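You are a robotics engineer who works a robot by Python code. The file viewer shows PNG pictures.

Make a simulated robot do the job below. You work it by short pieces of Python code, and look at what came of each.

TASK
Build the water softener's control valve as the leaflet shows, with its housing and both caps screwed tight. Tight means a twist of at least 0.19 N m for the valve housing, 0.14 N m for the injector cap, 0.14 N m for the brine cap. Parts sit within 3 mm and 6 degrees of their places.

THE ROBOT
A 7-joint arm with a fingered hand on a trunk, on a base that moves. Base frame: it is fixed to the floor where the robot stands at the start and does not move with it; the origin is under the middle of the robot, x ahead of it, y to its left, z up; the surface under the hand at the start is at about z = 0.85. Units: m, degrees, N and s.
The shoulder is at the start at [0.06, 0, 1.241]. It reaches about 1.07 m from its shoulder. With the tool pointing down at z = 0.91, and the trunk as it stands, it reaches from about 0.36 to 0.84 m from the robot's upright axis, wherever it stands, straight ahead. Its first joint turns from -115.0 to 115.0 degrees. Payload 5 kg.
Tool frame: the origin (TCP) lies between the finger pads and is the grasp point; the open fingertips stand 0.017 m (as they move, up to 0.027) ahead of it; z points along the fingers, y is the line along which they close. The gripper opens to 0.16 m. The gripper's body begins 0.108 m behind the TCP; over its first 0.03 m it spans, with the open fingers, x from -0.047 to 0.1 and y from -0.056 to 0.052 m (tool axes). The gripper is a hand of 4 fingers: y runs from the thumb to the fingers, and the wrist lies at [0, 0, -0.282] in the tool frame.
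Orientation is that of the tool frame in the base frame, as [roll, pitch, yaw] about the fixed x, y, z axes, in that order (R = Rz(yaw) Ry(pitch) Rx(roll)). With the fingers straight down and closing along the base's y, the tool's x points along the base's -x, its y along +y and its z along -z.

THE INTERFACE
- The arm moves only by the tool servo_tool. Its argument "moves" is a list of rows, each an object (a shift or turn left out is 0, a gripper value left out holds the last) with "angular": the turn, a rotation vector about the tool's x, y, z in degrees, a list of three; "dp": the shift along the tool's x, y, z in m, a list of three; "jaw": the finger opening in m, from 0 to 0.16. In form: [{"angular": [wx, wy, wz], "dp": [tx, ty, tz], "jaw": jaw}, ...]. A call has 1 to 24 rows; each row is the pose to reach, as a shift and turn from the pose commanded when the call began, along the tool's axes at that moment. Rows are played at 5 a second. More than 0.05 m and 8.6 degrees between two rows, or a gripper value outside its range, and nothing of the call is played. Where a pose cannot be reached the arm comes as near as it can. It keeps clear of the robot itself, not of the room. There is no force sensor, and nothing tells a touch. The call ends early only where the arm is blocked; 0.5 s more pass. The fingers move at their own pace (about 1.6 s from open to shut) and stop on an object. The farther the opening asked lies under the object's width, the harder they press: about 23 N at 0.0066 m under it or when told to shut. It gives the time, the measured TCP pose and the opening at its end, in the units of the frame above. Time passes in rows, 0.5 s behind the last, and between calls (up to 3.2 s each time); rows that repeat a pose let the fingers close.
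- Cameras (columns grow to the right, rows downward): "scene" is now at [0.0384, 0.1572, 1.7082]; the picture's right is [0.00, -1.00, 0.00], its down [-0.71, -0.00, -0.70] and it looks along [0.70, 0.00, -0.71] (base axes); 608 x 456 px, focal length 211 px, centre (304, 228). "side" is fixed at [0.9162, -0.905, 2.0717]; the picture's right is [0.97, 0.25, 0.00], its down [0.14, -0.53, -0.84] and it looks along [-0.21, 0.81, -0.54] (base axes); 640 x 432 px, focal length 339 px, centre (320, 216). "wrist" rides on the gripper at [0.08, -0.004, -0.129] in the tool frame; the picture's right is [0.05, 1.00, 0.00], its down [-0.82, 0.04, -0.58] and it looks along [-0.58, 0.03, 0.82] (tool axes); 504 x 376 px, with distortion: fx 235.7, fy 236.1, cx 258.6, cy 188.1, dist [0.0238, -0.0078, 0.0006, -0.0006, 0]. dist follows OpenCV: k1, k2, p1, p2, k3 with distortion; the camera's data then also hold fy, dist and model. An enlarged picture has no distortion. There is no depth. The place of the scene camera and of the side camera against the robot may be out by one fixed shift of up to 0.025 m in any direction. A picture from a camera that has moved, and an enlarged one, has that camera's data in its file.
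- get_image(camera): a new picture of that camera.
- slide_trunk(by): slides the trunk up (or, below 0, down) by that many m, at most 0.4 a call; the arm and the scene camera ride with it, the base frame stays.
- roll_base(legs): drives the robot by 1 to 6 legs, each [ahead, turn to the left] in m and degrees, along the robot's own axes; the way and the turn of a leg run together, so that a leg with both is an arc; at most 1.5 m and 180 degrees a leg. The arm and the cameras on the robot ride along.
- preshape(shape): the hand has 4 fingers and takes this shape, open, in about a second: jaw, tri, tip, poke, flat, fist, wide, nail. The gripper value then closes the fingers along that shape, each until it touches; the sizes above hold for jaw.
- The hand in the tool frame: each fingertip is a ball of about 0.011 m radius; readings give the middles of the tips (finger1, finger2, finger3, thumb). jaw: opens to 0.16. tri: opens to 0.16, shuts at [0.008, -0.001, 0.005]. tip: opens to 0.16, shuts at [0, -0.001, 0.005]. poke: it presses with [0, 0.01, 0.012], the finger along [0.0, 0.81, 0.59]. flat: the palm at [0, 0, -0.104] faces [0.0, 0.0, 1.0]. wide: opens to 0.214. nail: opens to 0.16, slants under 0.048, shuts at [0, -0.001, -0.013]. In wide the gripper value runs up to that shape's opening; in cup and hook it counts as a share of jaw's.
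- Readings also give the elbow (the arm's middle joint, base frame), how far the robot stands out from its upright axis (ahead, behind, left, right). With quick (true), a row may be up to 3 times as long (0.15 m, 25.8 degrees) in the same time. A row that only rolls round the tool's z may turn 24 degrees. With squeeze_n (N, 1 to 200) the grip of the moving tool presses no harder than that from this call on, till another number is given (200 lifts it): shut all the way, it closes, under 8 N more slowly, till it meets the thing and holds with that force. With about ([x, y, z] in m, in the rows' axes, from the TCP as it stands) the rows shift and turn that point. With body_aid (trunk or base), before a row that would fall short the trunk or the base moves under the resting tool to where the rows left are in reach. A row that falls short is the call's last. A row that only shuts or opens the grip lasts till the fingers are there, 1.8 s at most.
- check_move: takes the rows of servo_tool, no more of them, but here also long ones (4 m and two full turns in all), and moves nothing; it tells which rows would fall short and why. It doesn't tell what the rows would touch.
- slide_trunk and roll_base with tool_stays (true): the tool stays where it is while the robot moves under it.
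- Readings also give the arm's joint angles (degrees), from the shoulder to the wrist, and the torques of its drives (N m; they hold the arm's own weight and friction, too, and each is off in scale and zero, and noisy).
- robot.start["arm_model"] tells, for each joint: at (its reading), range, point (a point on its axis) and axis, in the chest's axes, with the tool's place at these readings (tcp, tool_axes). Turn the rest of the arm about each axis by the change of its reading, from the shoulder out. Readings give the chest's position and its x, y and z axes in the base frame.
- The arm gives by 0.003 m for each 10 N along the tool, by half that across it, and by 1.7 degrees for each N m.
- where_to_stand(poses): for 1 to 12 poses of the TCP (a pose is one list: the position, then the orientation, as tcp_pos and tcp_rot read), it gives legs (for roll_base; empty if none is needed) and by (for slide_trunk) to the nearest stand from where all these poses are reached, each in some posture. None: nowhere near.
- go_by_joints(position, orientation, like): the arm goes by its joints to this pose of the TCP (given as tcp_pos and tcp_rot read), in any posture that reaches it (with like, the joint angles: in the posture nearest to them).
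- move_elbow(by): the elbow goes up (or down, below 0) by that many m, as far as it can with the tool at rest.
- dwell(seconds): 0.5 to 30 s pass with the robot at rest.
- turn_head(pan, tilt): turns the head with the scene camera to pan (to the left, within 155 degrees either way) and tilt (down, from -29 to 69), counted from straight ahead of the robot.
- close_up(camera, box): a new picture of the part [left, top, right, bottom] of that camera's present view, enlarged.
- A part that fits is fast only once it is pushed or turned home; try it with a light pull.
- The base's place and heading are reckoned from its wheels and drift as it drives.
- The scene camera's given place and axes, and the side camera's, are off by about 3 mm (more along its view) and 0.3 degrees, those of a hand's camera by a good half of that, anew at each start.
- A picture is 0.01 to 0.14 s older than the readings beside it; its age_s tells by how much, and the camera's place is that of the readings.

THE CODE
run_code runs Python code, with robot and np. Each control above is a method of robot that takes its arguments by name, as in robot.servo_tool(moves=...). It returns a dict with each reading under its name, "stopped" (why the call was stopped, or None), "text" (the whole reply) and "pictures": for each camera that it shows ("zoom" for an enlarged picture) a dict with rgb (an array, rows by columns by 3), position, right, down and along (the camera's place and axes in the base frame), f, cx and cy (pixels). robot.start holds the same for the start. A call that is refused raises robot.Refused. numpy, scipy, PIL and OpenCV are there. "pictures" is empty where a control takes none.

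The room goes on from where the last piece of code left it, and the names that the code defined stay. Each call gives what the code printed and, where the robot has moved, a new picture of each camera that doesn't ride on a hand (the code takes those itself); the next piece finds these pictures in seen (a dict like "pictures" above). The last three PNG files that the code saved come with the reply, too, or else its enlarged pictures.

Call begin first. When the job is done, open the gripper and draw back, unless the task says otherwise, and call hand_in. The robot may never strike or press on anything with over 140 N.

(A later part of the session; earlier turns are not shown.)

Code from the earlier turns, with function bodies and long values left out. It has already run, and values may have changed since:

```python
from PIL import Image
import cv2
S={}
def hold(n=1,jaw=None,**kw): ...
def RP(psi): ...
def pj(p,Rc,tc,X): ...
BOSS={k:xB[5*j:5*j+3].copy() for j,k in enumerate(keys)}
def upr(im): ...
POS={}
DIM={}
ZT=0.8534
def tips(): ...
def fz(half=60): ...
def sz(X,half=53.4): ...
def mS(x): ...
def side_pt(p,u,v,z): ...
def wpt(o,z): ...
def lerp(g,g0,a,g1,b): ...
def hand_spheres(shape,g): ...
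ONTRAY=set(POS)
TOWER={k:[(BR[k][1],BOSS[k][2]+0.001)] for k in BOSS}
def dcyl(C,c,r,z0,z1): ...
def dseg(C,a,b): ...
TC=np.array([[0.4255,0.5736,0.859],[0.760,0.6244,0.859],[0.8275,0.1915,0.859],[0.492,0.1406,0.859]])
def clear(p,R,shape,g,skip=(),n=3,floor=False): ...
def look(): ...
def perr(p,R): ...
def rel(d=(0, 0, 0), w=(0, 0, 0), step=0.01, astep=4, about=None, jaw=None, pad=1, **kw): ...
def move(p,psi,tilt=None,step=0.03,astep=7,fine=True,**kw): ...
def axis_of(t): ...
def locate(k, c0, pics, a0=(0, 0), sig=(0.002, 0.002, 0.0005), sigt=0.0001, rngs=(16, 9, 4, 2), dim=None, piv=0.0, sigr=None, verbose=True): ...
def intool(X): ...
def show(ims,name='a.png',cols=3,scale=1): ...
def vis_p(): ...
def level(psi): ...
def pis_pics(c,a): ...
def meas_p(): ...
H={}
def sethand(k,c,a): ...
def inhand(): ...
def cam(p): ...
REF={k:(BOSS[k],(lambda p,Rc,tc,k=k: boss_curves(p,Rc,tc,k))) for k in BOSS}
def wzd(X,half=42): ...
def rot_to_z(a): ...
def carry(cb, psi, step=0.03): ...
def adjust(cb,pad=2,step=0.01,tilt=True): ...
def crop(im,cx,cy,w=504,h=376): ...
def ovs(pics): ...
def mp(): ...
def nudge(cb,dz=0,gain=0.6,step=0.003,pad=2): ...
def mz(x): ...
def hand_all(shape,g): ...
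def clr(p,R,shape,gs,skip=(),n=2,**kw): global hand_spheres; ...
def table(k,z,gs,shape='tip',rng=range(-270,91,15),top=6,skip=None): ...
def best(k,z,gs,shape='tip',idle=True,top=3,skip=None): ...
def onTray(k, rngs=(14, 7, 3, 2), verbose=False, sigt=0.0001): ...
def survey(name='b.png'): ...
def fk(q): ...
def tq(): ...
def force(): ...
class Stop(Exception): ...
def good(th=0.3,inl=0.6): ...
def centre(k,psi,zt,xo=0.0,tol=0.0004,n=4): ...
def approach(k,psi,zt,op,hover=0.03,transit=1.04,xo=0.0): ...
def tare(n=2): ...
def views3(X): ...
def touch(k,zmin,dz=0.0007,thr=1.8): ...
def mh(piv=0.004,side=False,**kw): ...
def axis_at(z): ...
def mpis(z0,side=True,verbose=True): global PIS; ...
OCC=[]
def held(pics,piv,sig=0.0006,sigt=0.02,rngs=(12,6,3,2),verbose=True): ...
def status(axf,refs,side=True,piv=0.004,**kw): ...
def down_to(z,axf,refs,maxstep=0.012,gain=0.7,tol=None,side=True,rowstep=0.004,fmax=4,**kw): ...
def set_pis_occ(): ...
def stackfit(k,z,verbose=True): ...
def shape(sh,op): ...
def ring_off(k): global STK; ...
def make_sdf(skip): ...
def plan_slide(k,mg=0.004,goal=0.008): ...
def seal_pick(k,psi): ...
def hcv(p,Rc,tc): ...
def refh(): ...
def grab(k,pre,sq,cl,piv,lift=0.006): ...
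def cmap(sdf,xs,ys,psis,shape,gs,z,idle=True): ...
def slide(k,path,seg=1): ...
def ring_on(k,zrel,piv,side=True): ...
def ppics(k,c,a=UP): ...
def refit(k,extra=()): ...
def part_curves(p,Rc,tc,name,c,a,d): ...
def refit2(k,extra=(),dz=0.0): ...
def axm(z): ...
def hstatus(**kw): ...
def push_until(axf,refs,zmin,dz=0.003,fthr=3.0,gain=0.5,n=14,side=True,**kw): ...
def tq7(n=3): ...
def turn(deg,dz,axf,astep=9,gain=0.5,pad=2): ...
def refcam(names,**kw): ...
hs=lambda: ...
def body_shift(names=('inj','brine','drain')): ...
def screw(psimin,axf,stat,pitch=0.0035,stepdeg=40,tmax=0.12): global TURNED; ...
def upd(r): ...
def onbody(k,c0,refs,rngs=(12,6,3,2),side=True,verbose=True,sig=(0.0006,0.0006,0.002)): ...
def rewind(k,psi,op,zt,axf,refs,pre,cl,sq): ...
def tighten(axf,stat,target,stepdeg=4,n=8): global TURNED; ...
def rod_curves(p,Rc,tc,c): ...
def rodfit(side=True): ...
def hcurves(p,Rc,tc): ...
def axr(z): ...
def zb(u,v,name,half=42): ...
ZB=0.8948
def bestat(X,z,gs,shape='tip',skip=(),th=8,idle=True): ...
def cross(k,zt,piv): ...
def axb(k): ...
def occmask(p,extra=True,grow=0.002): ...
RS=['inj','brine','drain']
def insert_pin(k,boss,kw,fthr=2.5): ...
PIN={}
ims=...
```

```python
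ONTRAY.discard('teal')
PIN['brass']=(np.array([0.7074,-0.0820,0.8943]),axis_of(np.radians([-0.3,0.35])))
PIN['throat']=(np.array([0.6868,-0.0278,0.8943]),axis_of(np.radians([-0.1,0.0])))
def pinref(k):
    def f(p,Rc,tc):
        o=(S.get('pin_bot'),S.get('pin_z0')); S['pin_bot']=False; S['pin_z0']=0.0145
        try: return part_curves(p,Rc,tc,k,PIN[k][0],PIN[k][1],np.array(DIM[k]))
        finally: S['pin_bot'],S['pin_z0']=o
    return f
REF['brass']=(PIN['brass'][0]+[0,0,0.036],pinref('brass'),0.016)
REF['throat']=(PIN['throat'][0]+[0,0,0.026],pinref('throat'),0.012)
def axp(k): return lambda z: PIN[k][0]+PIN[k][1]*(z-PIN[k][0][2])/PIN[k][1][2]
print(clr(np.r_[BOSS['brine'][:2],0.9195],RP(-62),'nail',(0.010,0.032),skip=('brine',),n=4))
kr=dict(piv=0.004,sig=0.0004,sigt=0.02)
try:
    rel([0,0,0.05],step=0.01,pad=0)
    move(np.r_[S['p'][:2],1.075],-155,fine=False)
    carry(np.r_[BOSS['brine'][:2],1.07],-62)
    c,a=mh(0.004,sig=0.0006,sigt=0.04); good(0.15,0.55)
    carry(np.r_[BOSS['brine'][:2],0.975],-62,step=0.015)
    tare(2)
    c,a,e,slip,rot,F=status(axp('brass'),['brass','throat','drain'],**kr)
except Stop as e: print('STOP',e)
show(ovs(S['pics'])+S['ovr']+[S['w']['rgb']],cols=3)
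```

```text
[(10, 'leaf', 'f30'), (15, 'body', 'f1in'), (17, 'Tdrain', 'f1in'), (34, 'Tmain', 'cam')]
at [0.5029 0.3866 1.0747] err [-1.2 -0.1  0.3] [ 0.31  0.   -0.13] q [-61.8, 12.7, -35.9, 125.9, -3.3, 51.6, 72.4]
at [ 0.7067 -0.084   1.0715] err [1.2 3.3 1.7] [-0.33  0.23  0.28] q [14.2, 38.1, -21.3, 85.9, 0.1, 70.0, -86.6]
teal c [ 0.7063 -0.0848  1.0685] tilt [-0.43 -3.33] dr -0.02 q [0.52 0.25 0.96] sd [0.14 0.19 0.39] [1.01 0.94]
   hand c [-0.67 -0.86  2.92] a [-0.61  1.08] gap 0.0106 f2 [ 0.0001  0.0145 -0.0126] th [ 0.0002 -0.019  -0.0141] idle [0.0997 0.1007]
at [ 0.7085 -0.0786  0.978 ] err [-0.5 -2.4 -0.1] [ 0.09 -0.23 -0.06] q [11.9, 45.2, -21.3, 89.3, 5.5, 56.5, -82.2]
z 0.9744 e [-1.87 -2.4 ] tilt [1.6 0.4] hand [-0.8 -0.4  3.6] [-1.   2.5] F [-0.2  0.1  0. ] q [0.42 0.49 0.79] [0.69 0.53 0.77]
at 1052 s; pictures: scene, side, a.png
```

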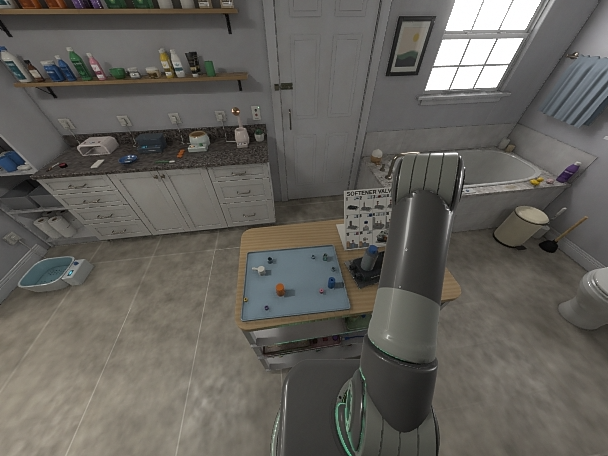

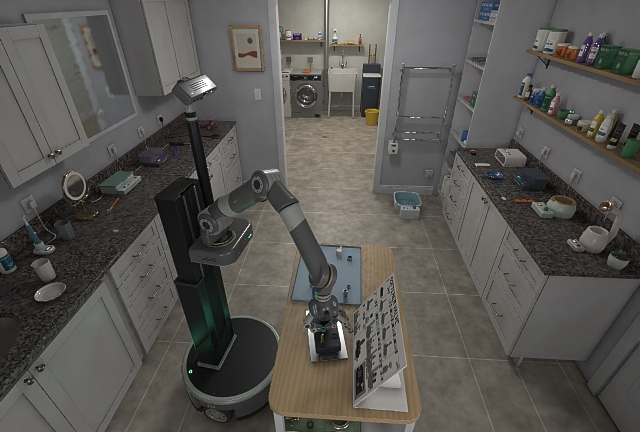

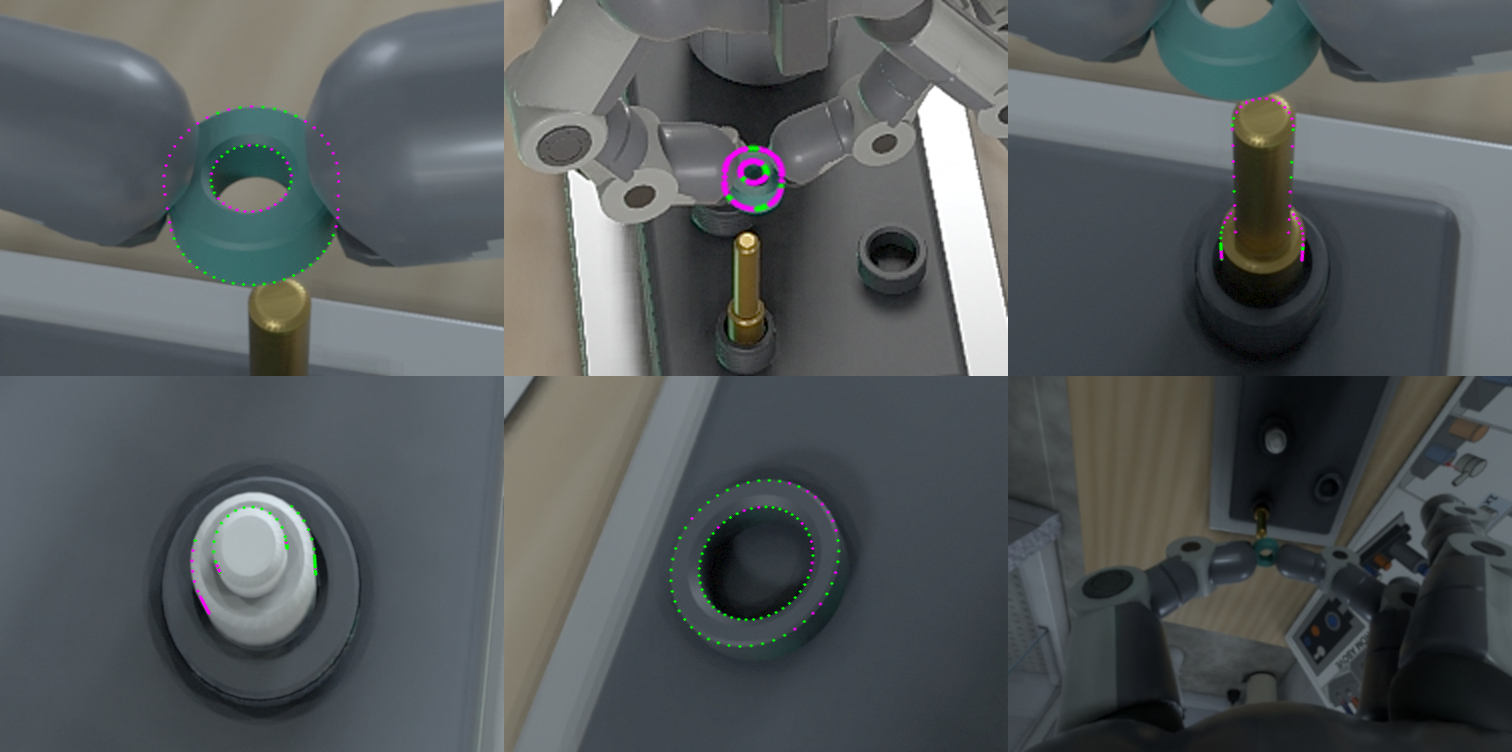

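```python
for ps in range(-100,-40,10): print(ps,clr(np.r_[BOSS['brine'][:2],0.9195],RP(ps),'nail',(0.010,0.032),skip=('brine',),n=3))
kr=dict(piv=0.004,sig=0.0003,sigt=0.006)
H['a']=np.array([-0.012,0.028,-1.0]); H['a']/=np.linalg.norm(H['a'])
RB=['brass','throat','drain']
try:
    down_to(0.954,axp('brass'),RB,maxstep=0.010,tol=0.0004,**kr)
except Stop as e: print('STOP',e)
show(ovs(S['pics'])+S['ovr'],cols=3)
```

```text
-100 [(11, 'leaf', 'f10'), (20, 'body', 'f1in'), (30, 'Tinj', 'th0')]
-90 [(10, 'leaf', 'f10'), (21, 'body', 'f1in'), (27, 'Tmain', 'cam')]
-80 [(13, 'leaf', 'f10'), (21, 'body', 'f1in'), (25, 'Tmain', 'cam')]
-70 [(10, 'leaf', 'f30'), (18, 'body', 'f1in'), (20, 'Tdrain', 'f1in')]
-60 [(11, 'leaf', 'f30'), (14, 'body', 'f1in'), (17, 'Tdrain', 'f1in')]
-50 [(10, 'body', 'f1in'), (15, 'leaf', 'f30'), (19, 'Tdrain', 'f1in')]
z 0.9649 e [-0.43 -0.73] tilt [0.8 0.2] hand [-1.1 -0.4  4. ] [-0.7  1.7] F [-0.5  0.4 -0.2] q [0.43 0.65 0.73] [0.69 0.45 0.76]
z 0.9535 e [-0.85 -1.05] tilt [1.1 0.3] hand [-1.1 -0.5  3.9] [-0.9  1.8] F [-0.   0.4 -0.3] q [0.54 0.43 0.77] [0.53 0.28 0.8 ]
z 0.9549 e [0.7  0.38] tilt [0.1 0.1] hand [-1.2 -0.5  4.2] [-0.9  1.9] F [-0.2 -0.2 -0.7] q [0.51 0.49 0.75] [0.69 0.48 0.77]
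z 0.9535 e [-0.45 -0.33] tilt [0.4 0.2] hand [-1.2 -0.6  4.1] [-1.  2.] F [-0.4  0.3  0.9] q [0.5  0.44 0.76] [0.64 0.54 0.74]
z 0.9545 e [ 0.06 -0.05] tilt [0.4 0.3] hand [-1.5 -0.6  4.6] [-1.   2.1] F [-0.  -0.   0.1] q [0.48 0.52 0.81] [0.68 0.56 0.67]
at 1056 s; pictures: scene, side, a.png
```

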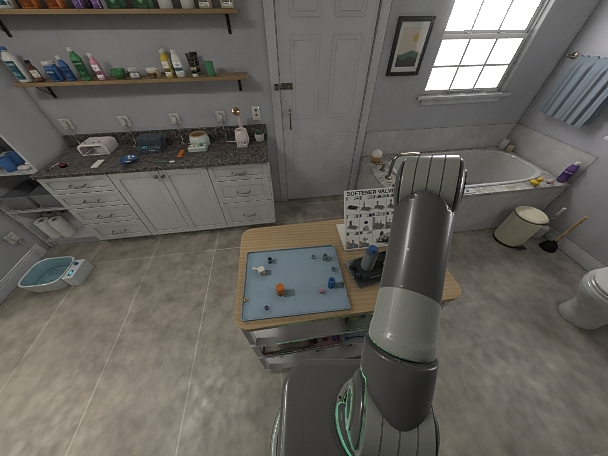

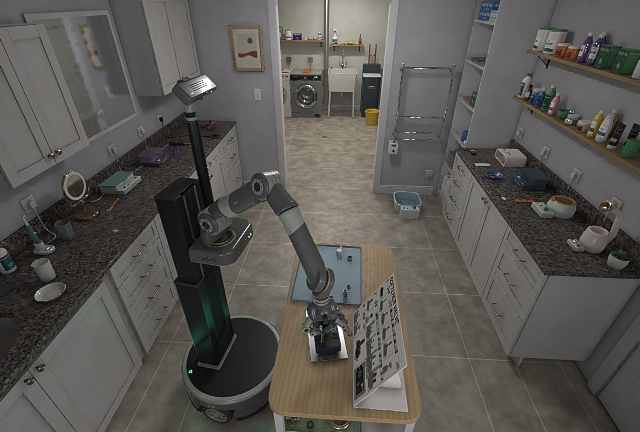

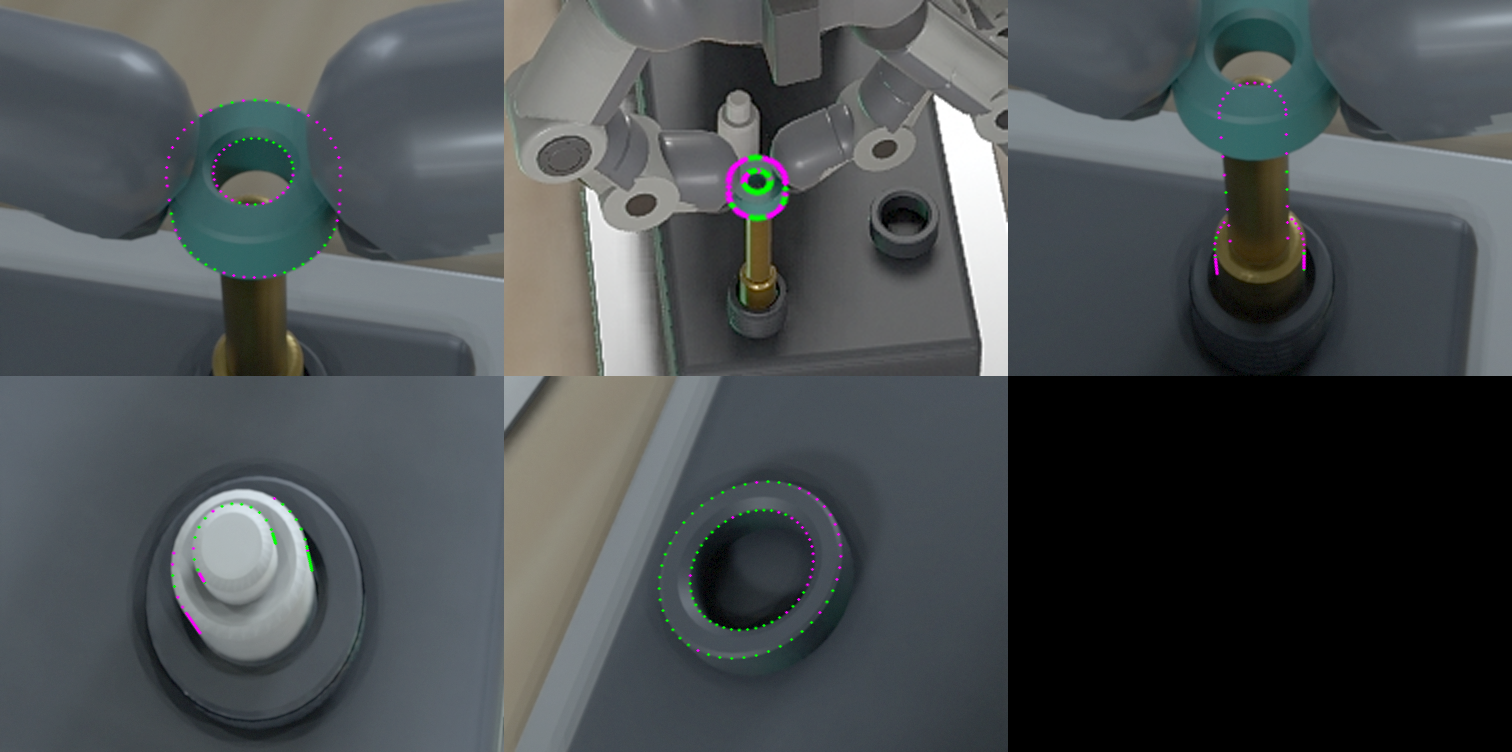

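```python
tare(3); ims=[]
OCC.clear()
try:
    for i in range(5):
        c,a=inhand(); e=axp('brass')(c[2])-c
        rel([e[0]*0.4,e[1]*0.4,-0.003],step=0.0015,pad=2)
        if inhand()[0][2]<0.943: OCC[:]=[(PIN['brass'][0],PIN['brass'][1],0.0043,0.90,0.9510)]
        c,a,e,slip,rot,F=status(axp('brass'),RB,**kr); ims.append(ovs(S['pics'])[0])
        if F[2]>3 or slip>0.0015: print('contact'); break
except Stop as e: print('STOP',e)
show(ims+ovs(S['pics'])[1:],cols=3)
```

```text
z 0.9521 e [0.89 0.96] tilt [0.2 0. ] hand [-1.4 -1.4  4.1] [-1.1  2. ] F [ 0.2 -0.  -1.4] q [0.48 0.49 0.8 ] [0.65 0.41 0.79]
z 0.9476 e [ 0.49 -0.3 ] tilt [0.2 0. ] hand [-1.2 -1.5  3.8] [-1.1  1.8] F [ 0.4 -0.4 -1. ] q [0.4  0.62 0.76] [0.54 0.25 0.83]
z 0.9458 e [ 0.62 -0.03] tilt [-0.1 -0.2] hand [-1.2 -1.3  3.9] [-1.1  1.7] F [ 0.5 -0.5 -0.8] q [0.44 0.58 0.71] [0.69 0.43 0.75]
z 0.9429 e [ 0.89 -0.37] tilt [ 0.  -0.1] hand [-1.  -0.8  4.1] [-1.1  1.8] F [ 0.3 -0.1 -1.5] q [0.33 0.41 0.71] [0.66 0.46 0.75]
z 0.9390 e [ 0.47 -0.16] tilt [-0.  -0.1] hand [-1.1 -0.8  4.6] [-1.1  1.8] F [ 0.  -0.  -0.4] q [0.41 0.7  0.65] [0.64 0.47 0.78]
at 1062 s; pictures: scene, side, a.png
```

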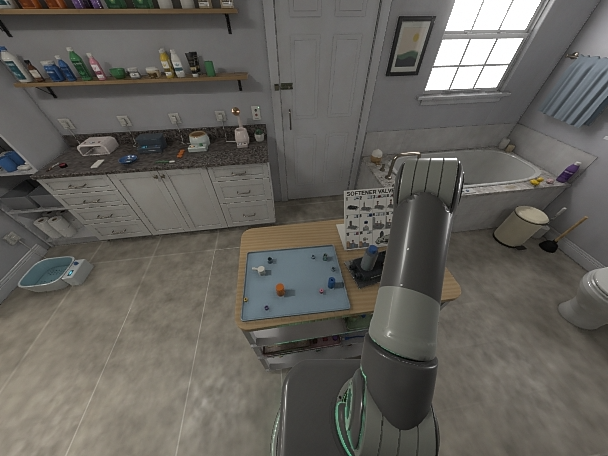

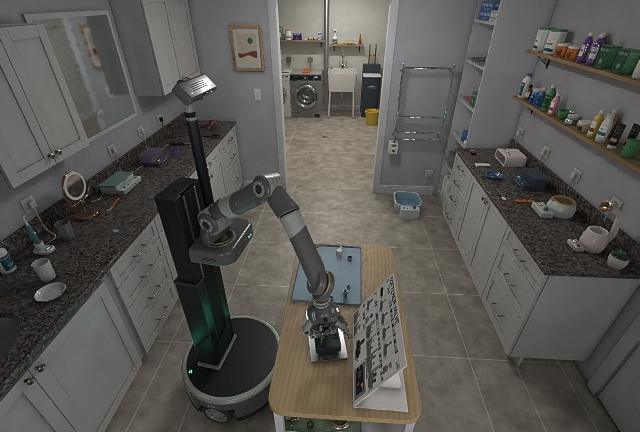

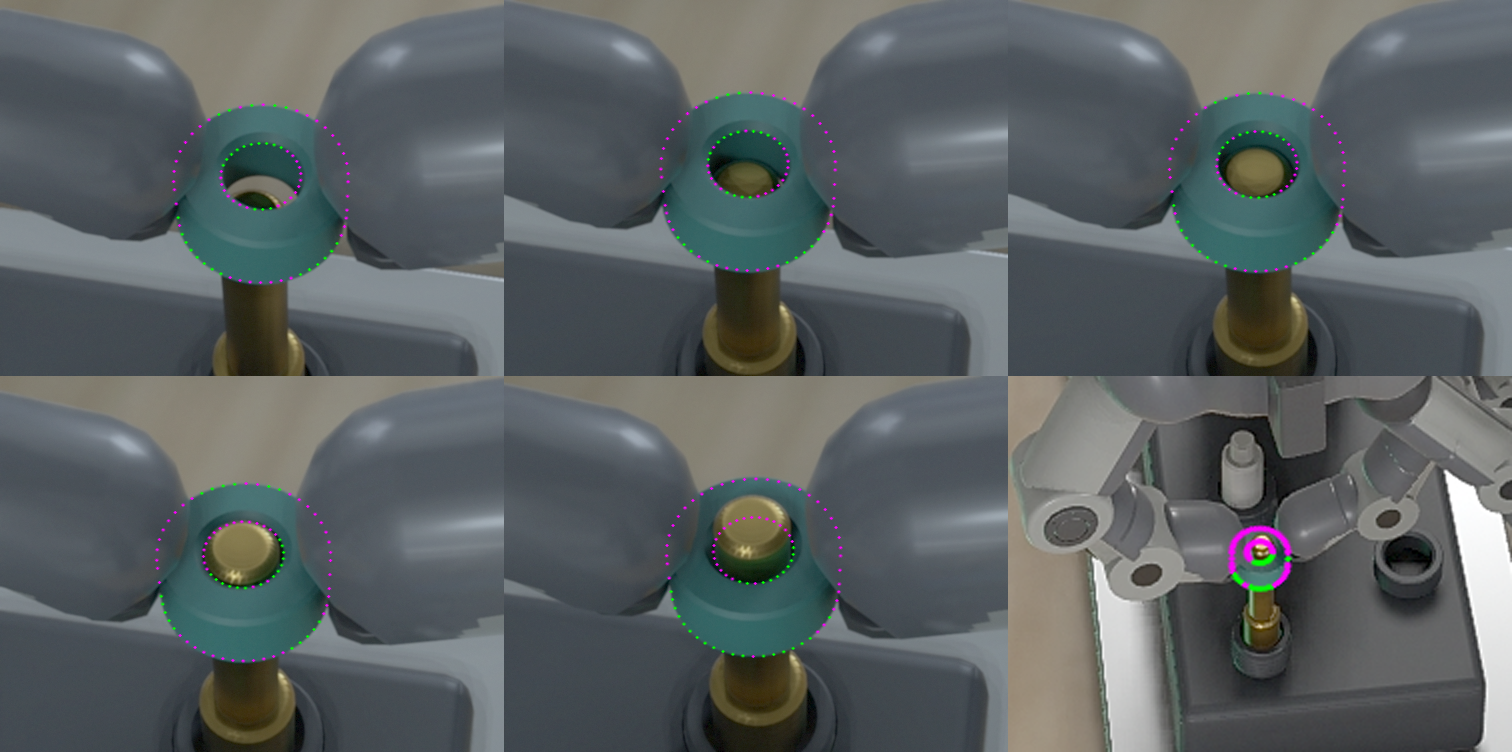

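```python
def slide_down(axf,refs,zseat,kw,big=0.004,fthr=2.5,n=14,gain=0.4,sl=0.002):
    for i in range(n):
        c,a=inhand(); e=axf(c[2])-c; d=float(np.clip(c[2]-zseat-0.0015,0.0012,big))
        rel([e[0]*gain,e[1]*gain,-d],step=0.002,pad=2)
        c,a,e,slip,rot,F=status(axf,refs,**kw)
        if F[2]>fthr: return 'force'
        if np.linalg.norm(F)>5: return 'side force'
        if slip>sl: return 'slip'
        if c[2]<zseat-0.003: return 'deep'
    return 'steps'
print(slide_down(axp('brass'),['throat','drain','brine'],0.9165,dict(piv=0.004,sig=0.0002,sigt=0.006)))
show(ovs(S['pics'])+S['ovr'],cols=3)
```

```text
z 0.9356 e [-0.37  0.59] tilt [0.2 0.1] hand [-1.1 -0.7  4.6] [-1.   1.9] F [ 0.3 -0.3  0.4] q [0.38 0.63 0.78] [0.67 0.42 0.75]
z 0.9315 e [-0.81  0.55] tilt [0.3 0.2] hand [-1.1 -0.7  4.6] [-1.  2.] F [ 0.7 -0.1 -0.9] q [0.36 0.48 0.79] [0.66 0.54 0.67]
z 0.9266 e [ 0.49 -0.89] tilt [0.3 0.2] hand [-1.1 -0.7  4.5] [-1.  2.] F [ 0.3 -0.5 -0.4] q [0.3  0.24 0.94] [0.67 0.5  0.7 ]
z 0.9236 e [-2.14 -1.26] tilt [0.2 0.3] hand [-1.  -0.7  4.4] [-0.9  2. ] F [ 0.6 -0.6 -0.9] q [0.33 0.39 0.82] [0.39 0.73 0.62]
z 0.9189 e [0.91 1.59] tilt [0.3 0.2] hand [-0.9 -0.8  4.4] [-1.   2.1] F [ 1.4 -0.2 -2.2] q [0.24 0.47 0.79] [0.3  0.64 0.7 ]
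z 0.9187 e [ 0.65 -0.61] tilt [0.4 0.2] hand [-1.  -0.9  4.4] [-1.1  2.1] F [ 0.5 -1.4 -1.8] q [0.31 0.34 0.77] [0.62 0.55 0.69]
z 0.9169 e [ 0.85 -0.4 ] tilt [0.4 0.2] hand [-1.  -0.9  4.3] [-1.1  2.1] F [ 1.  -1.  -1.6] q [0.28 0.42 0.82] [0.62 0.68 0.64]
z 0.9163 e [-1.43 -0.18] tilt [0.5 0.2] hand [-0.9 -0.8  4.2] [-1.1  2.2] F [ 0.2 -0.6  0.5] q [0.26 0.38 0.8 ] [0.47 0.31 0.75]
z 0.9157 e [ 0.19 -0.56] tilt [0.6 0.3] hand [-1.1 -0.8  4.3] [-1.   2.3] F [ 0.9 -0.3  2.8] q [0.33 0.51 0.74] [0.61 0.51 0.68]
force
at 1071 s; pictures: scene, side, a.png
```

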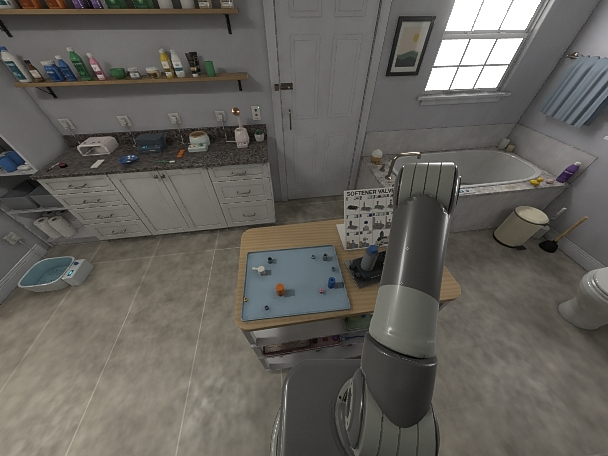

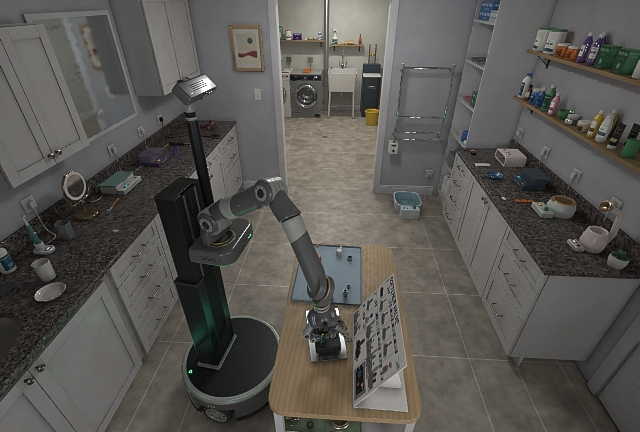

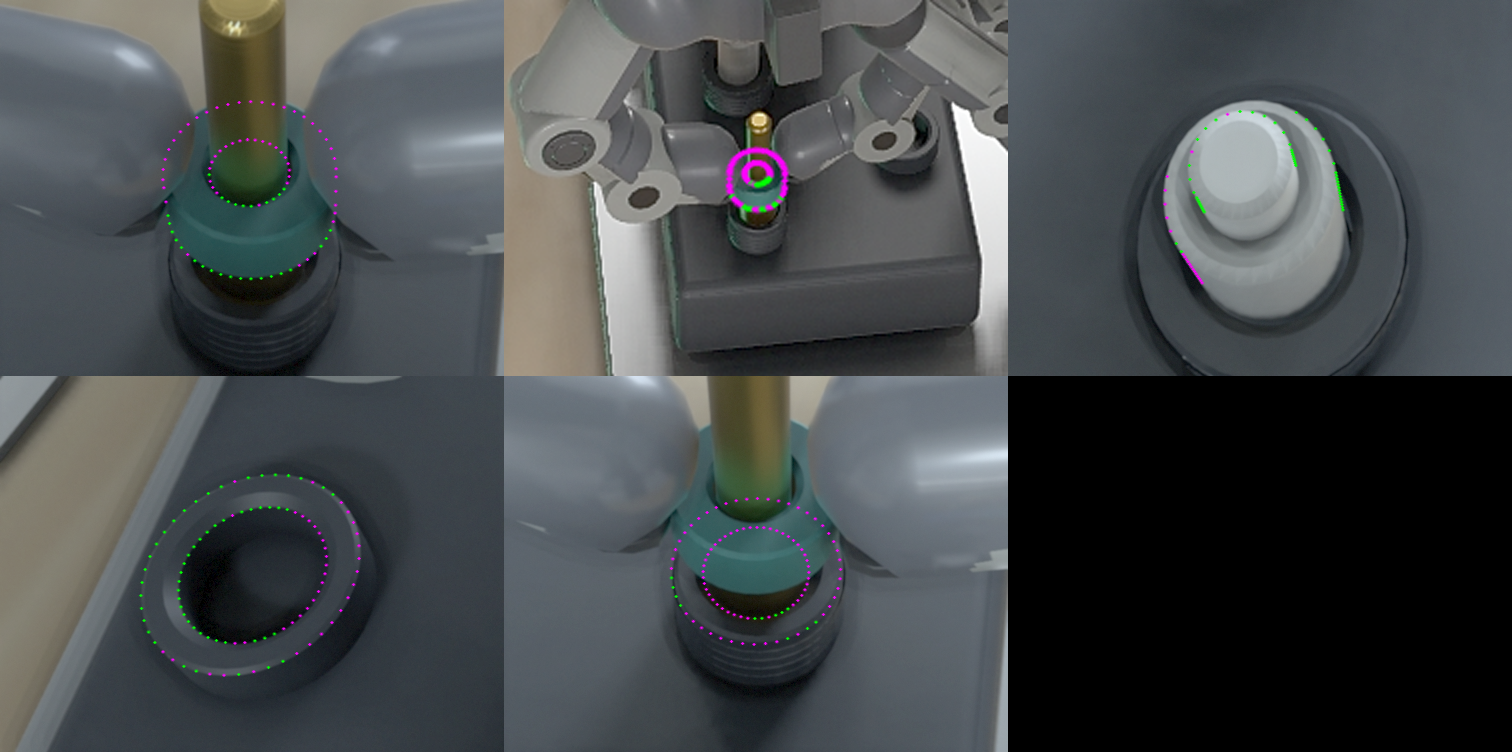

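```python
rel([0,0,0.001],pad=1)
hold(4,jaw=0.030,squeeze_n=200); H.clear(); look(); print(tips(),np.round(force(),1))
rel([0,0,0.045],step=0.006,pad=2); print(S['p'],np.round(force(),1))
c,a=onbody('teal',np.r_[BOSS['brine'][:2],0.9165],['throat','drain']); TEAL=c
ims=ovs(S['pics'])
TOWER['brine']=[(0.010,0.9245),(0.004,0.951)]
rel([0,0,0.11],step=0.015,pad=1)
for sh,z,gs in (('tip',0.0202,(0.024,0.010)),('nail',0.001,(0.026,0.008))):
    best('yel',ZT+z,gs,sh,idle=False,top=-3); best('yel',ZT+z,gs,sh,idle=True,top=-8)
    bestat(BOSS['inj'],0.9245+z,gs,sh,skip=('inj',),th=5)
print(TC,POS['yel'])
show(ims,cols=2)
```

```text
gap 0.0307 f2 [ 0.0005  0.0266 -0.0116] th [-0.0002 -0.0275 -0.0142] idle [0.1251 0.1223] [ 0.  -0.4 -0.7]
[ 0.708  -0.0803  0.9647] [ 0.8 -0.1  0.1]
teal c [ 0.7076 -0.0818  0.9155] tilt [-0.    0.01] dr 0.08 q [0.53 0.54 0.65] sd [0.07 0.09 0.17] [0.5  0.51]
yel tip idle-out -260: 0 rim/th0 | -70: -2 rim/f20
yel tip idle-in -265: 0 rim/f1in | -245: -4 rim/f1in | -225: -5 rim/th0 | -190: -5 rim/th0 | -160: -4 rim/th0 | -130: -5 rim/th0 | -115: -7 elbow/f10 | -100: -7 elbow/f30 | -85: -8 elbow/f30 | -70: -2 rim/f20
('inj',) tip z 0.945 -300..-215 (best -270: 33 Tdrain/th0) | -135..-50 (best -80: 32 leaf/f10)
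yel nail idle-out -260: -1 rim/th0
yel nail idle-in -270: -4 rim/f1in | -230: -7 rim/f1in | -190: -7 rim/th0 | -165: -6 rim/th0 | -155: -7 orange/f30 | -130: -7 rim/th0 | -110: -7 elbow/f10 | -100: -7 elbow/f30 | -85: -6 elbow/f30 | -70: -4 rim/f20
('inj',) nail z 0.925 -295..-215 (best -275: 25 Tmain/palm) | -135..-55 (best -65: 18 Tmain/f12)
[[0.427  0.5736 0.859 ]
 [0.76   0.6244 0.859 ]
 [0.8275 0.1915 0.859 ]
 [0.4935 0.1406 0.859 ]] [0.5134 0.5738 0.8534]
at 1078 s; pictures: scene, side, a.png
```

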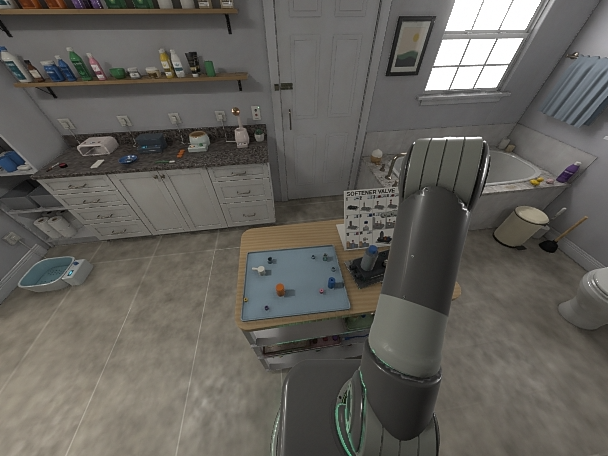

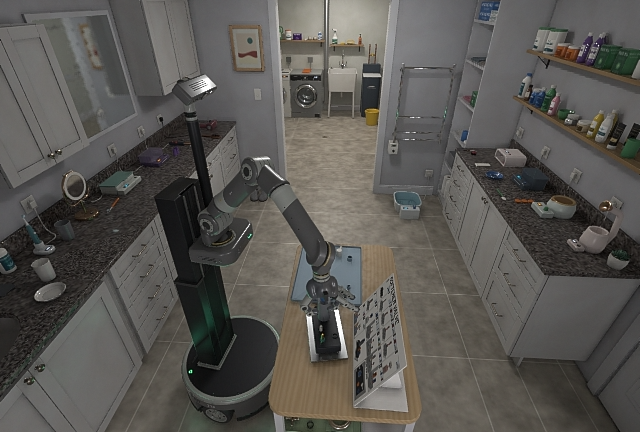

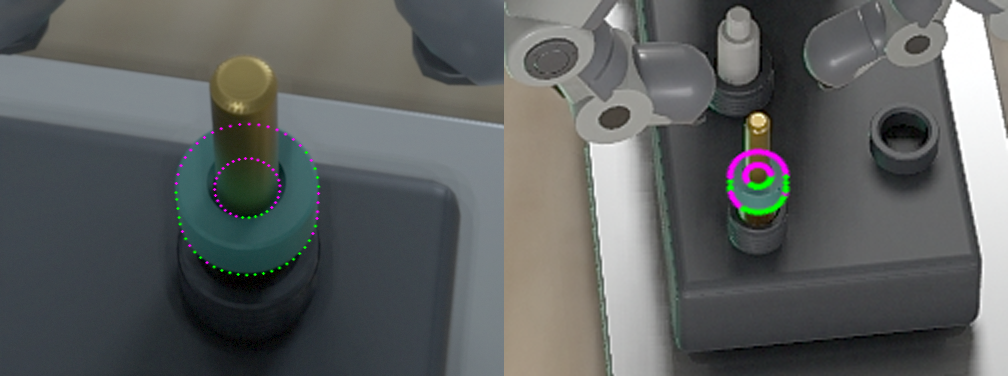

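```python
print([ (j['range']) for j in robot.start['arm_model']['joints']] if isinstance(robot.start['arm_model'],dict) and 'joints' in robot.start['arm_model'] else robot.start['arm_model'])
try:
    move(np.r_[POS['yel'][:2],1.07],-81.3,fine=False)
    shape('tip',0.024); hold(2)
    move(np.r_[POS['yel'][:2]+[0.0,-0.0],0.94],-81.3,fine=False)
    c,a,pics=onTray('yel'); print(c,S['q'])
    z=wzd(c+[0,0,0.005],60)
    show(ovs(pics)+[upr(z['rgb']),S['w']['rgb']],cols=3)
except Stop as e: print('STOP',e)
```

```text
{'at': [-12.71, 14.56, 25.14, 104.37, -27.41, 73.66, -70.23], 'range': [[-112.0, 112.0], [-18.0, 155.0], [-147.0, 147.0], [2.0, 147.0], [-164.0, 164.0], [-164.0, 164.0], [-172.0, 172.0]], 'point': [[0.06, -0.0002, -0.0999], [0.06, -0.0002, 0.0001], [0.0884, 0.0062, 0.1124], [0.1849, 0.0452, 0.3655], [0.2869, 0.1255, 0.3424], [0.4678, 0.2791, 0.2193], [0.4678, 0.2791, 0.1493]], 'axis': [[0.0, 0.0001, -1.0], [-0.2199, 0.9755, 0.0001], [0.2452, 0.0552, 0.9679], [-0.6002, 0.7927, 0.1069], [0.6767, 0.5744, -0.4606], [-0.2929, 0.8153, -0.4995], [0.0001, 0.0009, -1.0]], 'slides': [False, False, False, False, False, False, False], 'tcp': [0.4678, 0.2793, -0.0624], 'tool_axes': [[-1.0, -0.0001, -0.0001], [-0.0001, 1.0, 0.0009], [0.0001, 0.0009, -1.0]]}
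at [0.5095 0.5728 1.0729] err [ 3.9  1.  -2.9] [-0.21  0.24 -0.06] q [-58.4, 26.4, -15.8, 103.7, -6.8, 59.3, 15.8]
at [0.5143 0.5738 0.9401] err [-0.9  0.  -0.1] [-0.04 -0.01 -0.02] q [-55.9, 39.9, -13.1, 104.9, 3.1, 42.7, 16.4]
[0.5133 0.5722 0.8536] (0.7446808510638298, np.float64(0.3599222811095324), np.float64(0.9714285714285714))
at 1090 s; pictures: scene, side, a.png
```

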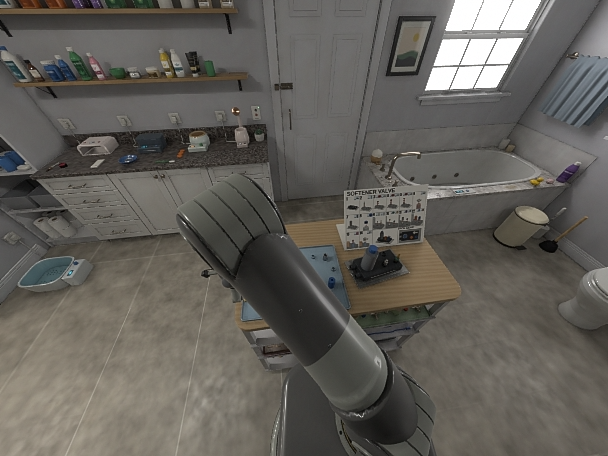

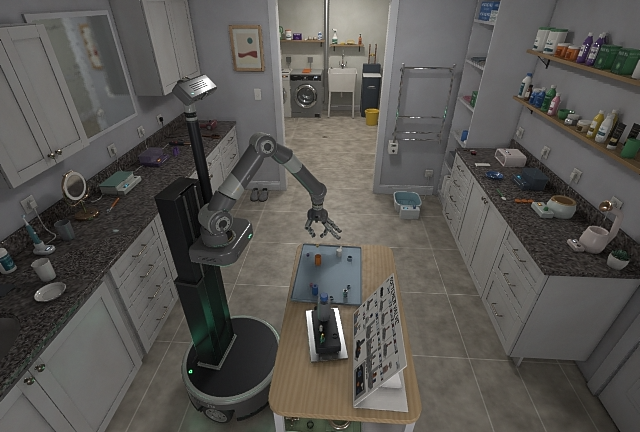

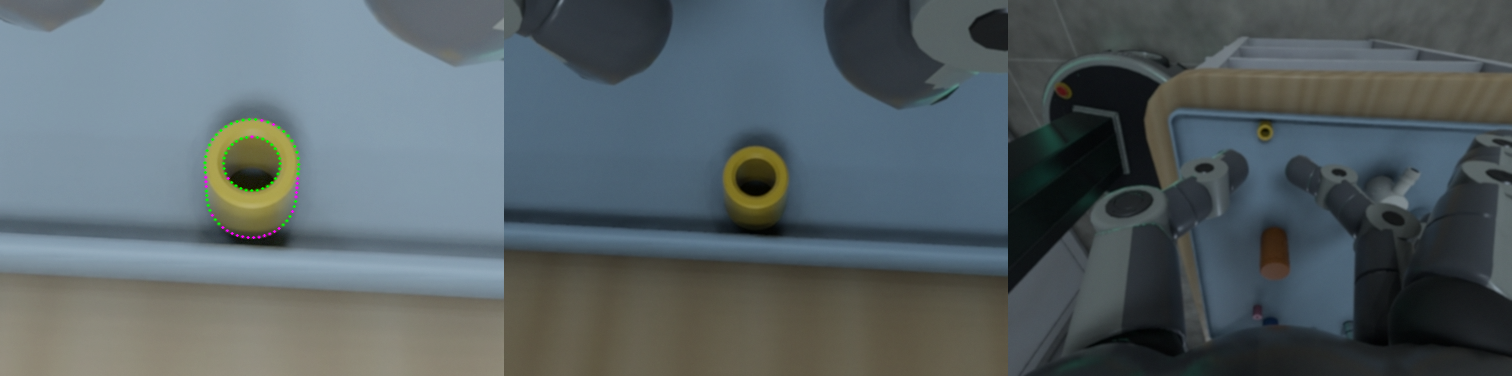

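```python
zA=z; cA=c
move(np.r_[POS['yel'][:2]+[0.003,-0.02],0.94],98.7,fine=False)
c,a,pics=onTray('yel'); print(c,S['q'])
zB=wzd(c+[0,0,0.005],60); cB=c
nrm=np.array([-np.sin(np.radians(8.67)),np.cos(np.radians(8.67)),0]); tng=np.array([nrm[1],-nrm[0],0])
ims=[]
for zz,cc in((zA,cA),(zB,cB)):
    im=cv2.resize(zz['rgb'],None,fx=2,fy=2,interpolation=cv2.INTER_CUBIC).copy(); Rc,tc=cam(zz)
    for s,(h,col) in zip((0.018,0.028),((0.0,(255,0,0)),(0.009,(0,255,0)))):
        for d in range(8,22,2):
            P=np.array([cc+nrm*d/1000+tng*t+[0,0,h] for t in(s,s+0.004)]); uv=pj(zz,Rc,tc,P)*2+0.5
            cv2.line(im,tuple(uv[0].astype(int)),tuple(uv[1].astype(int)),col,1); cv2.putText(im,str(d),tuple((uv[1]+[2,3]).astype(int)),0,0.35,col,1)
    ims.append(im)
Image.fromarray(np.vstack([i[150:650] for i in ims])).save('a.png')
```

```text
at [0.5146 0.5575 0.939 ] err [ 1.8 -3.6  1. ] [-0.28 -0.03  0.4 ] q [-21.0, 41.9, 28.6, 107.6, -42.2, 44.3, -129.7]
[0.5123 0.5744 0.8543] (0.7446808510638298, np.float64(0.560201645673623), np.float64(0.8714285714285714))
at 1096 s; pictures: scene, side, a.png
```

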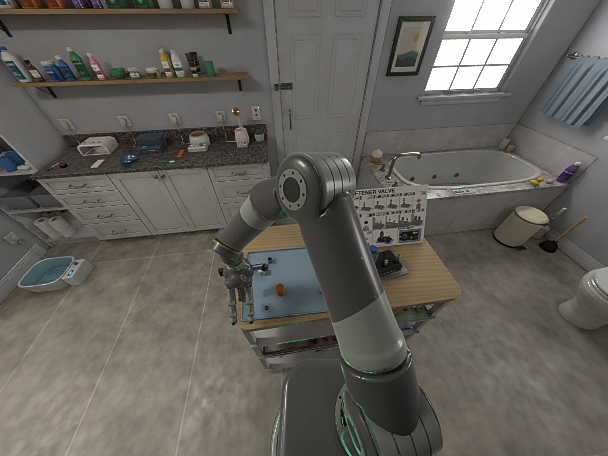

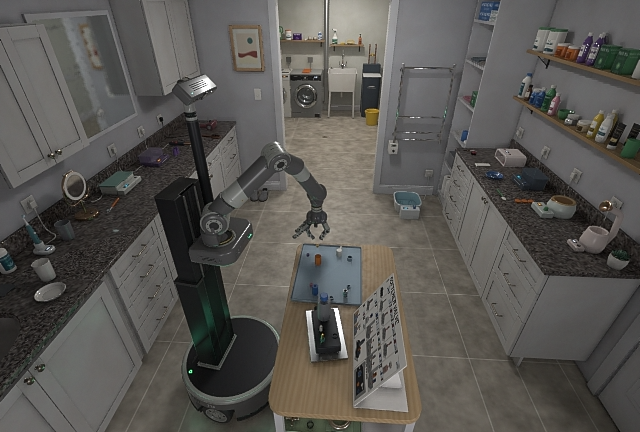

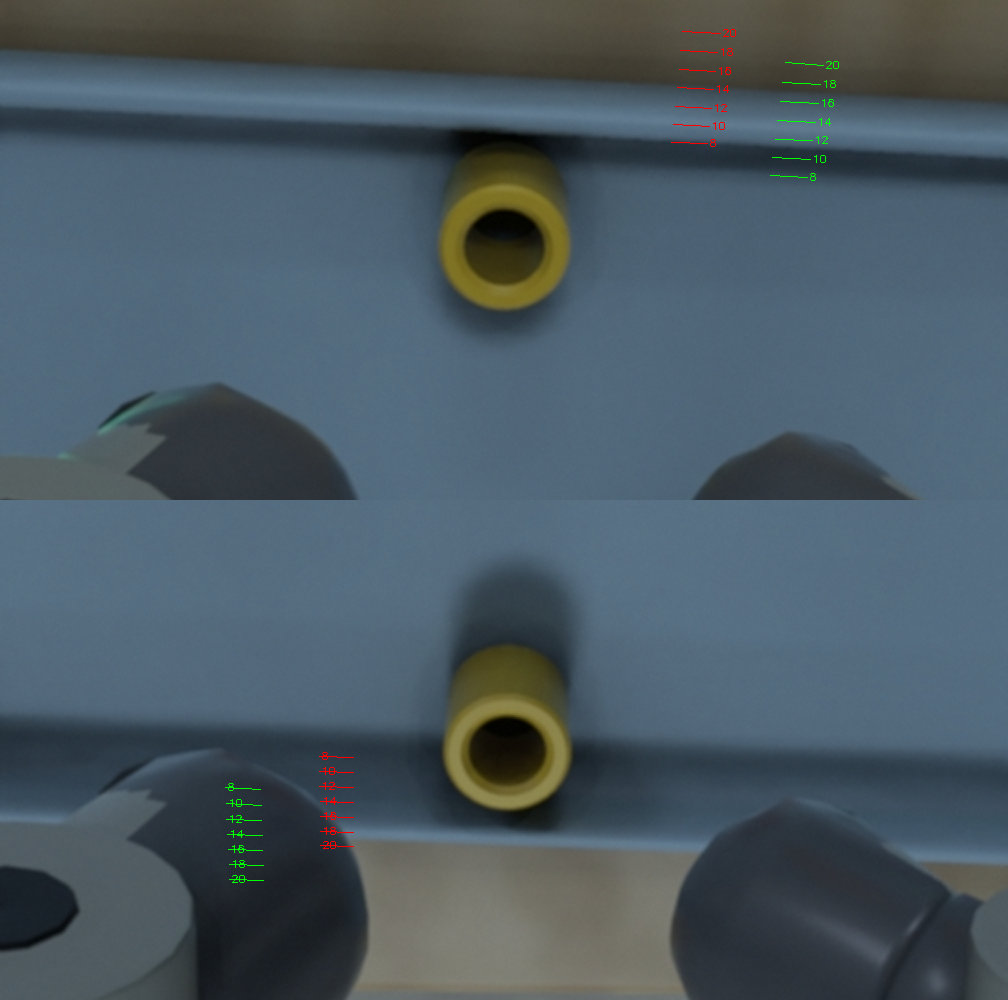

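```python
POS['yel']=np.r_[cB[:2],ZT]; OCC.clear()
k='yel'; psi=97; zt=0.0203; xo=-0.001
try:
    hold(2,jaw=0.022,squeeze_n=200)
    move(np.r_[POS[k][:2]+[0,-0.002],ZT+zt+0.025],psi,fine=False,step=0.012)
    c,a,pics=onTray(k); S['pics']=pics; print('hover',np.round((c-POS[k])*1000,1),np.round(S['q'],2)); good()
    if np.linalg.norm(c-POS[k])>0.004: raise Stop('moved')
    POS[k]=np.r_[c[:2],ZT]
    rel(c+[0,0,zt+0.010]-S['p']-1.5*xo*S['R'][:,0],level(psi),step=0.006,pad=2)
    c,a,pics=onTray(k); good(); e=c+[0,0,zt+0.005]-S['p']-1.5*xo*S['R'][:,0]; print(np.round(e*1000,1))
    rel(e*[0.65,0.65,1],step=0.003,pad=2); tare()
    centre(k,psi,zt,xo,n=5)
except Stop as e: print('STOP',e)
show(ovs(S['pics'])+[S['w']['rgb']],cols=2)
```

```text
at [0.5122 0.5709 0.8982] err [0.1 1.5 0.5] [-0.08  0.26 -0.  ] q [-24.8, 46.8, 25.8, 105.4, -44.0, 41.0, -124.3]
hover [ 1.  -0.7  1.4] [0.77 0.44 0.86]
[-0.3 -1.2 -4.6]
 e [-0.68 -0.4  -4.94] lev [-0.07  0.23  0.01] q [0.74 0.36 0.87] F [ 0.2 -0.2 -0.5]
 e [-0.76 -0.18 -0.89] lev [-0.01  0.23  0.03] q [0.7 0.4 0.8] F [-0.2  0.2  0.1]
 e [-0.33  0.06 -0.  ] lev [-0.09  0.26  0.03] q [0.74 0.28 0.84] F [ 0.4 -0.2 -0.2]
at 1102 s; pictures: scene, side, a.png
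```

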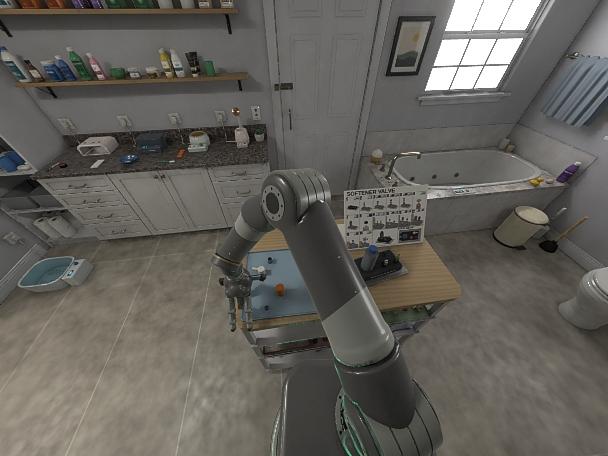

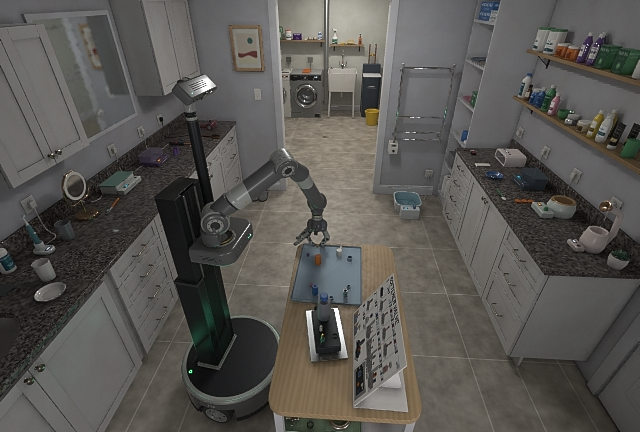

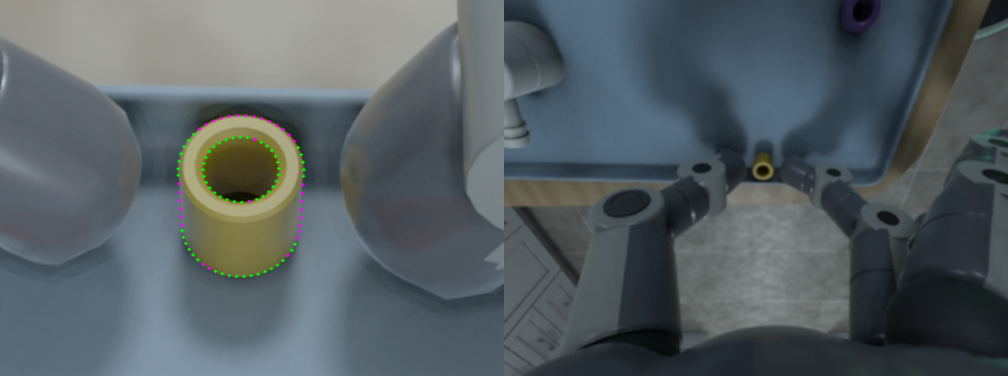

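```python
try:
    grab('yel',0.018,4,0.002,0.012,lift=0.005); ims=S['g_ims']
    hold(5); look(); c,a=mh(0.012,sig=0.0008,sigt=0.05)
except Stop as e: print('STOP',e)
show(S['g_ims']+ovs(S['pics'])+[S['w']['rgb']],cols=2)
```

```text
closed gap 0.0076 f2 [0.     0.0134 0.0066] th [-0.0002 -0.0183  0.0042] idle [0.1059 0.1047] [ 0.3 -0.4  2. ]
  on tray: hand [-1.8 -0.7 21. ] [-0.5 -1.1] [0.5  0.25 0.85]
yel c [0.5129 0.575  0.8613] tilt [ 1.71 -0.48] dr -0.01 q [0.09 0.35 1.  ] sd [0.3  0.42 0.72] [1.65 1.66]
   hand c [-3.56  0.54 20.13] a [ 0.56 -1.83] gap 0.0002 f2 [0.     0.0086 0.0055] th [-0.0004 -0.0124  0.0041] idle [0.1229 0.1242]
yel c [0.5129 0.575  0.8613] tilt [ 1.   -0.76] dr -0.00 q [0.06 0.27 1.  ] sd [0.43 0.47 0.73] [2.58 2.61]
   hand c [-3.67 -0.04 20.12] a [ 0.76 -1.06] gap 0.0001 f2 [0.0012 0.0076 0.0049] th [ 0.0002 -0.012   0.0028] idle [0.1064 0.1048]
at 1108 s; pictures: scene, side, a.png
```

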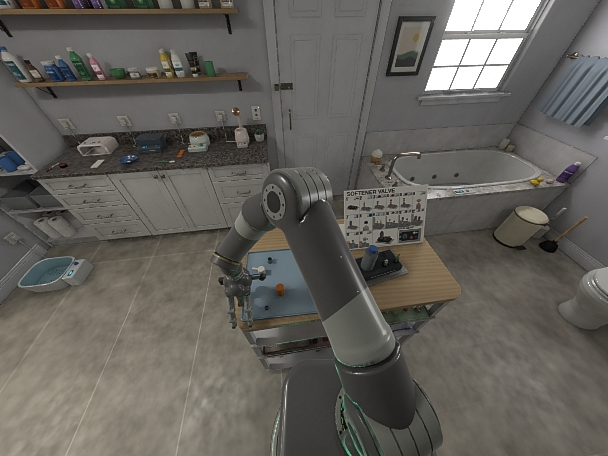

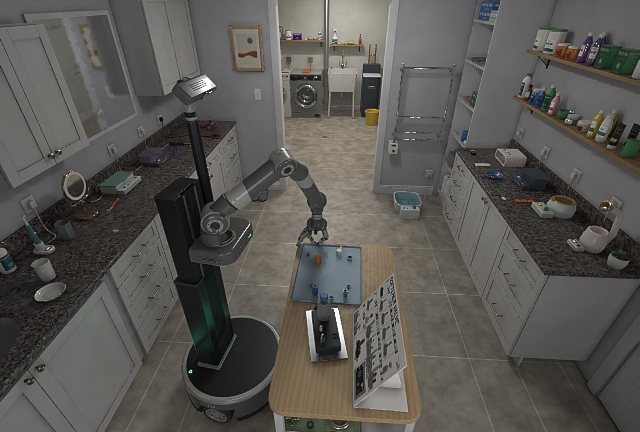

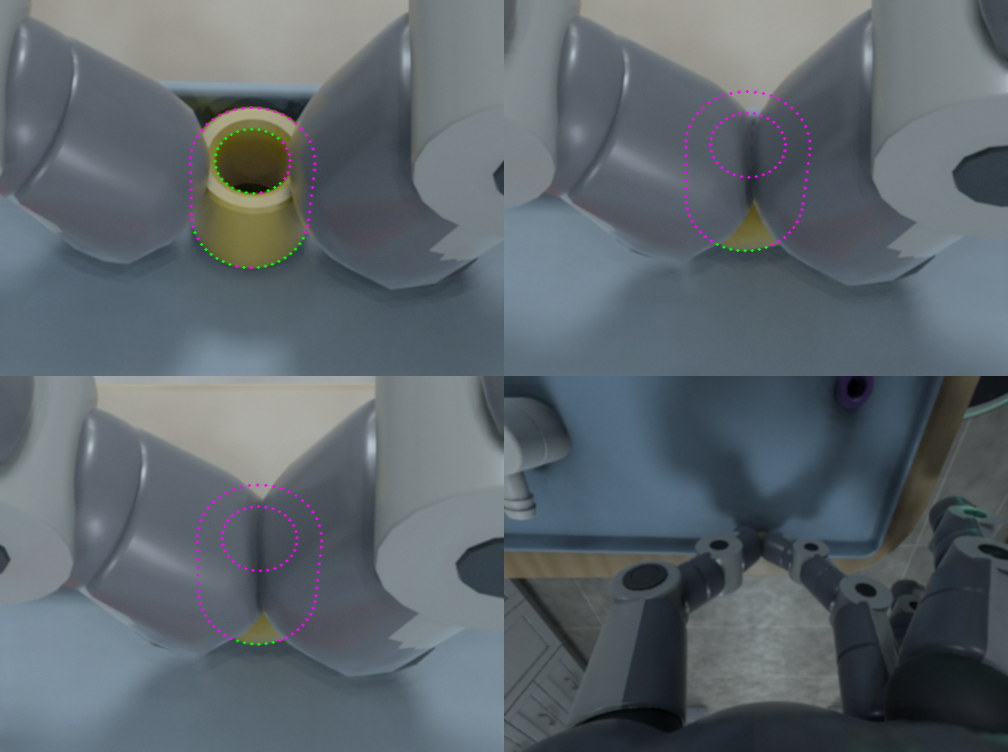

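```python
H.clear()
rel([0,0,0.006],step=0.002,pad=1); hold(3,jaw=0.026,squeeze_n=200); look()
c,a,pics=onTray('yel',sigt=0.03); print(c,np.degrees(a[:2]),S['q'],S['p']); S['pics']=pics
show(ovs(S['pics'])+[S['w']['rgb']],cols=2)
```

```text
[0.5126 0.5733 0.8534] [-0.6511 -0.211 ] (0.0851063829787234, np.float64(0.2587773487135747), np.float64(0.625)) [0.5137 0.5714 0.8867]
at 1111 s; pictures: scene, side, a.png
```

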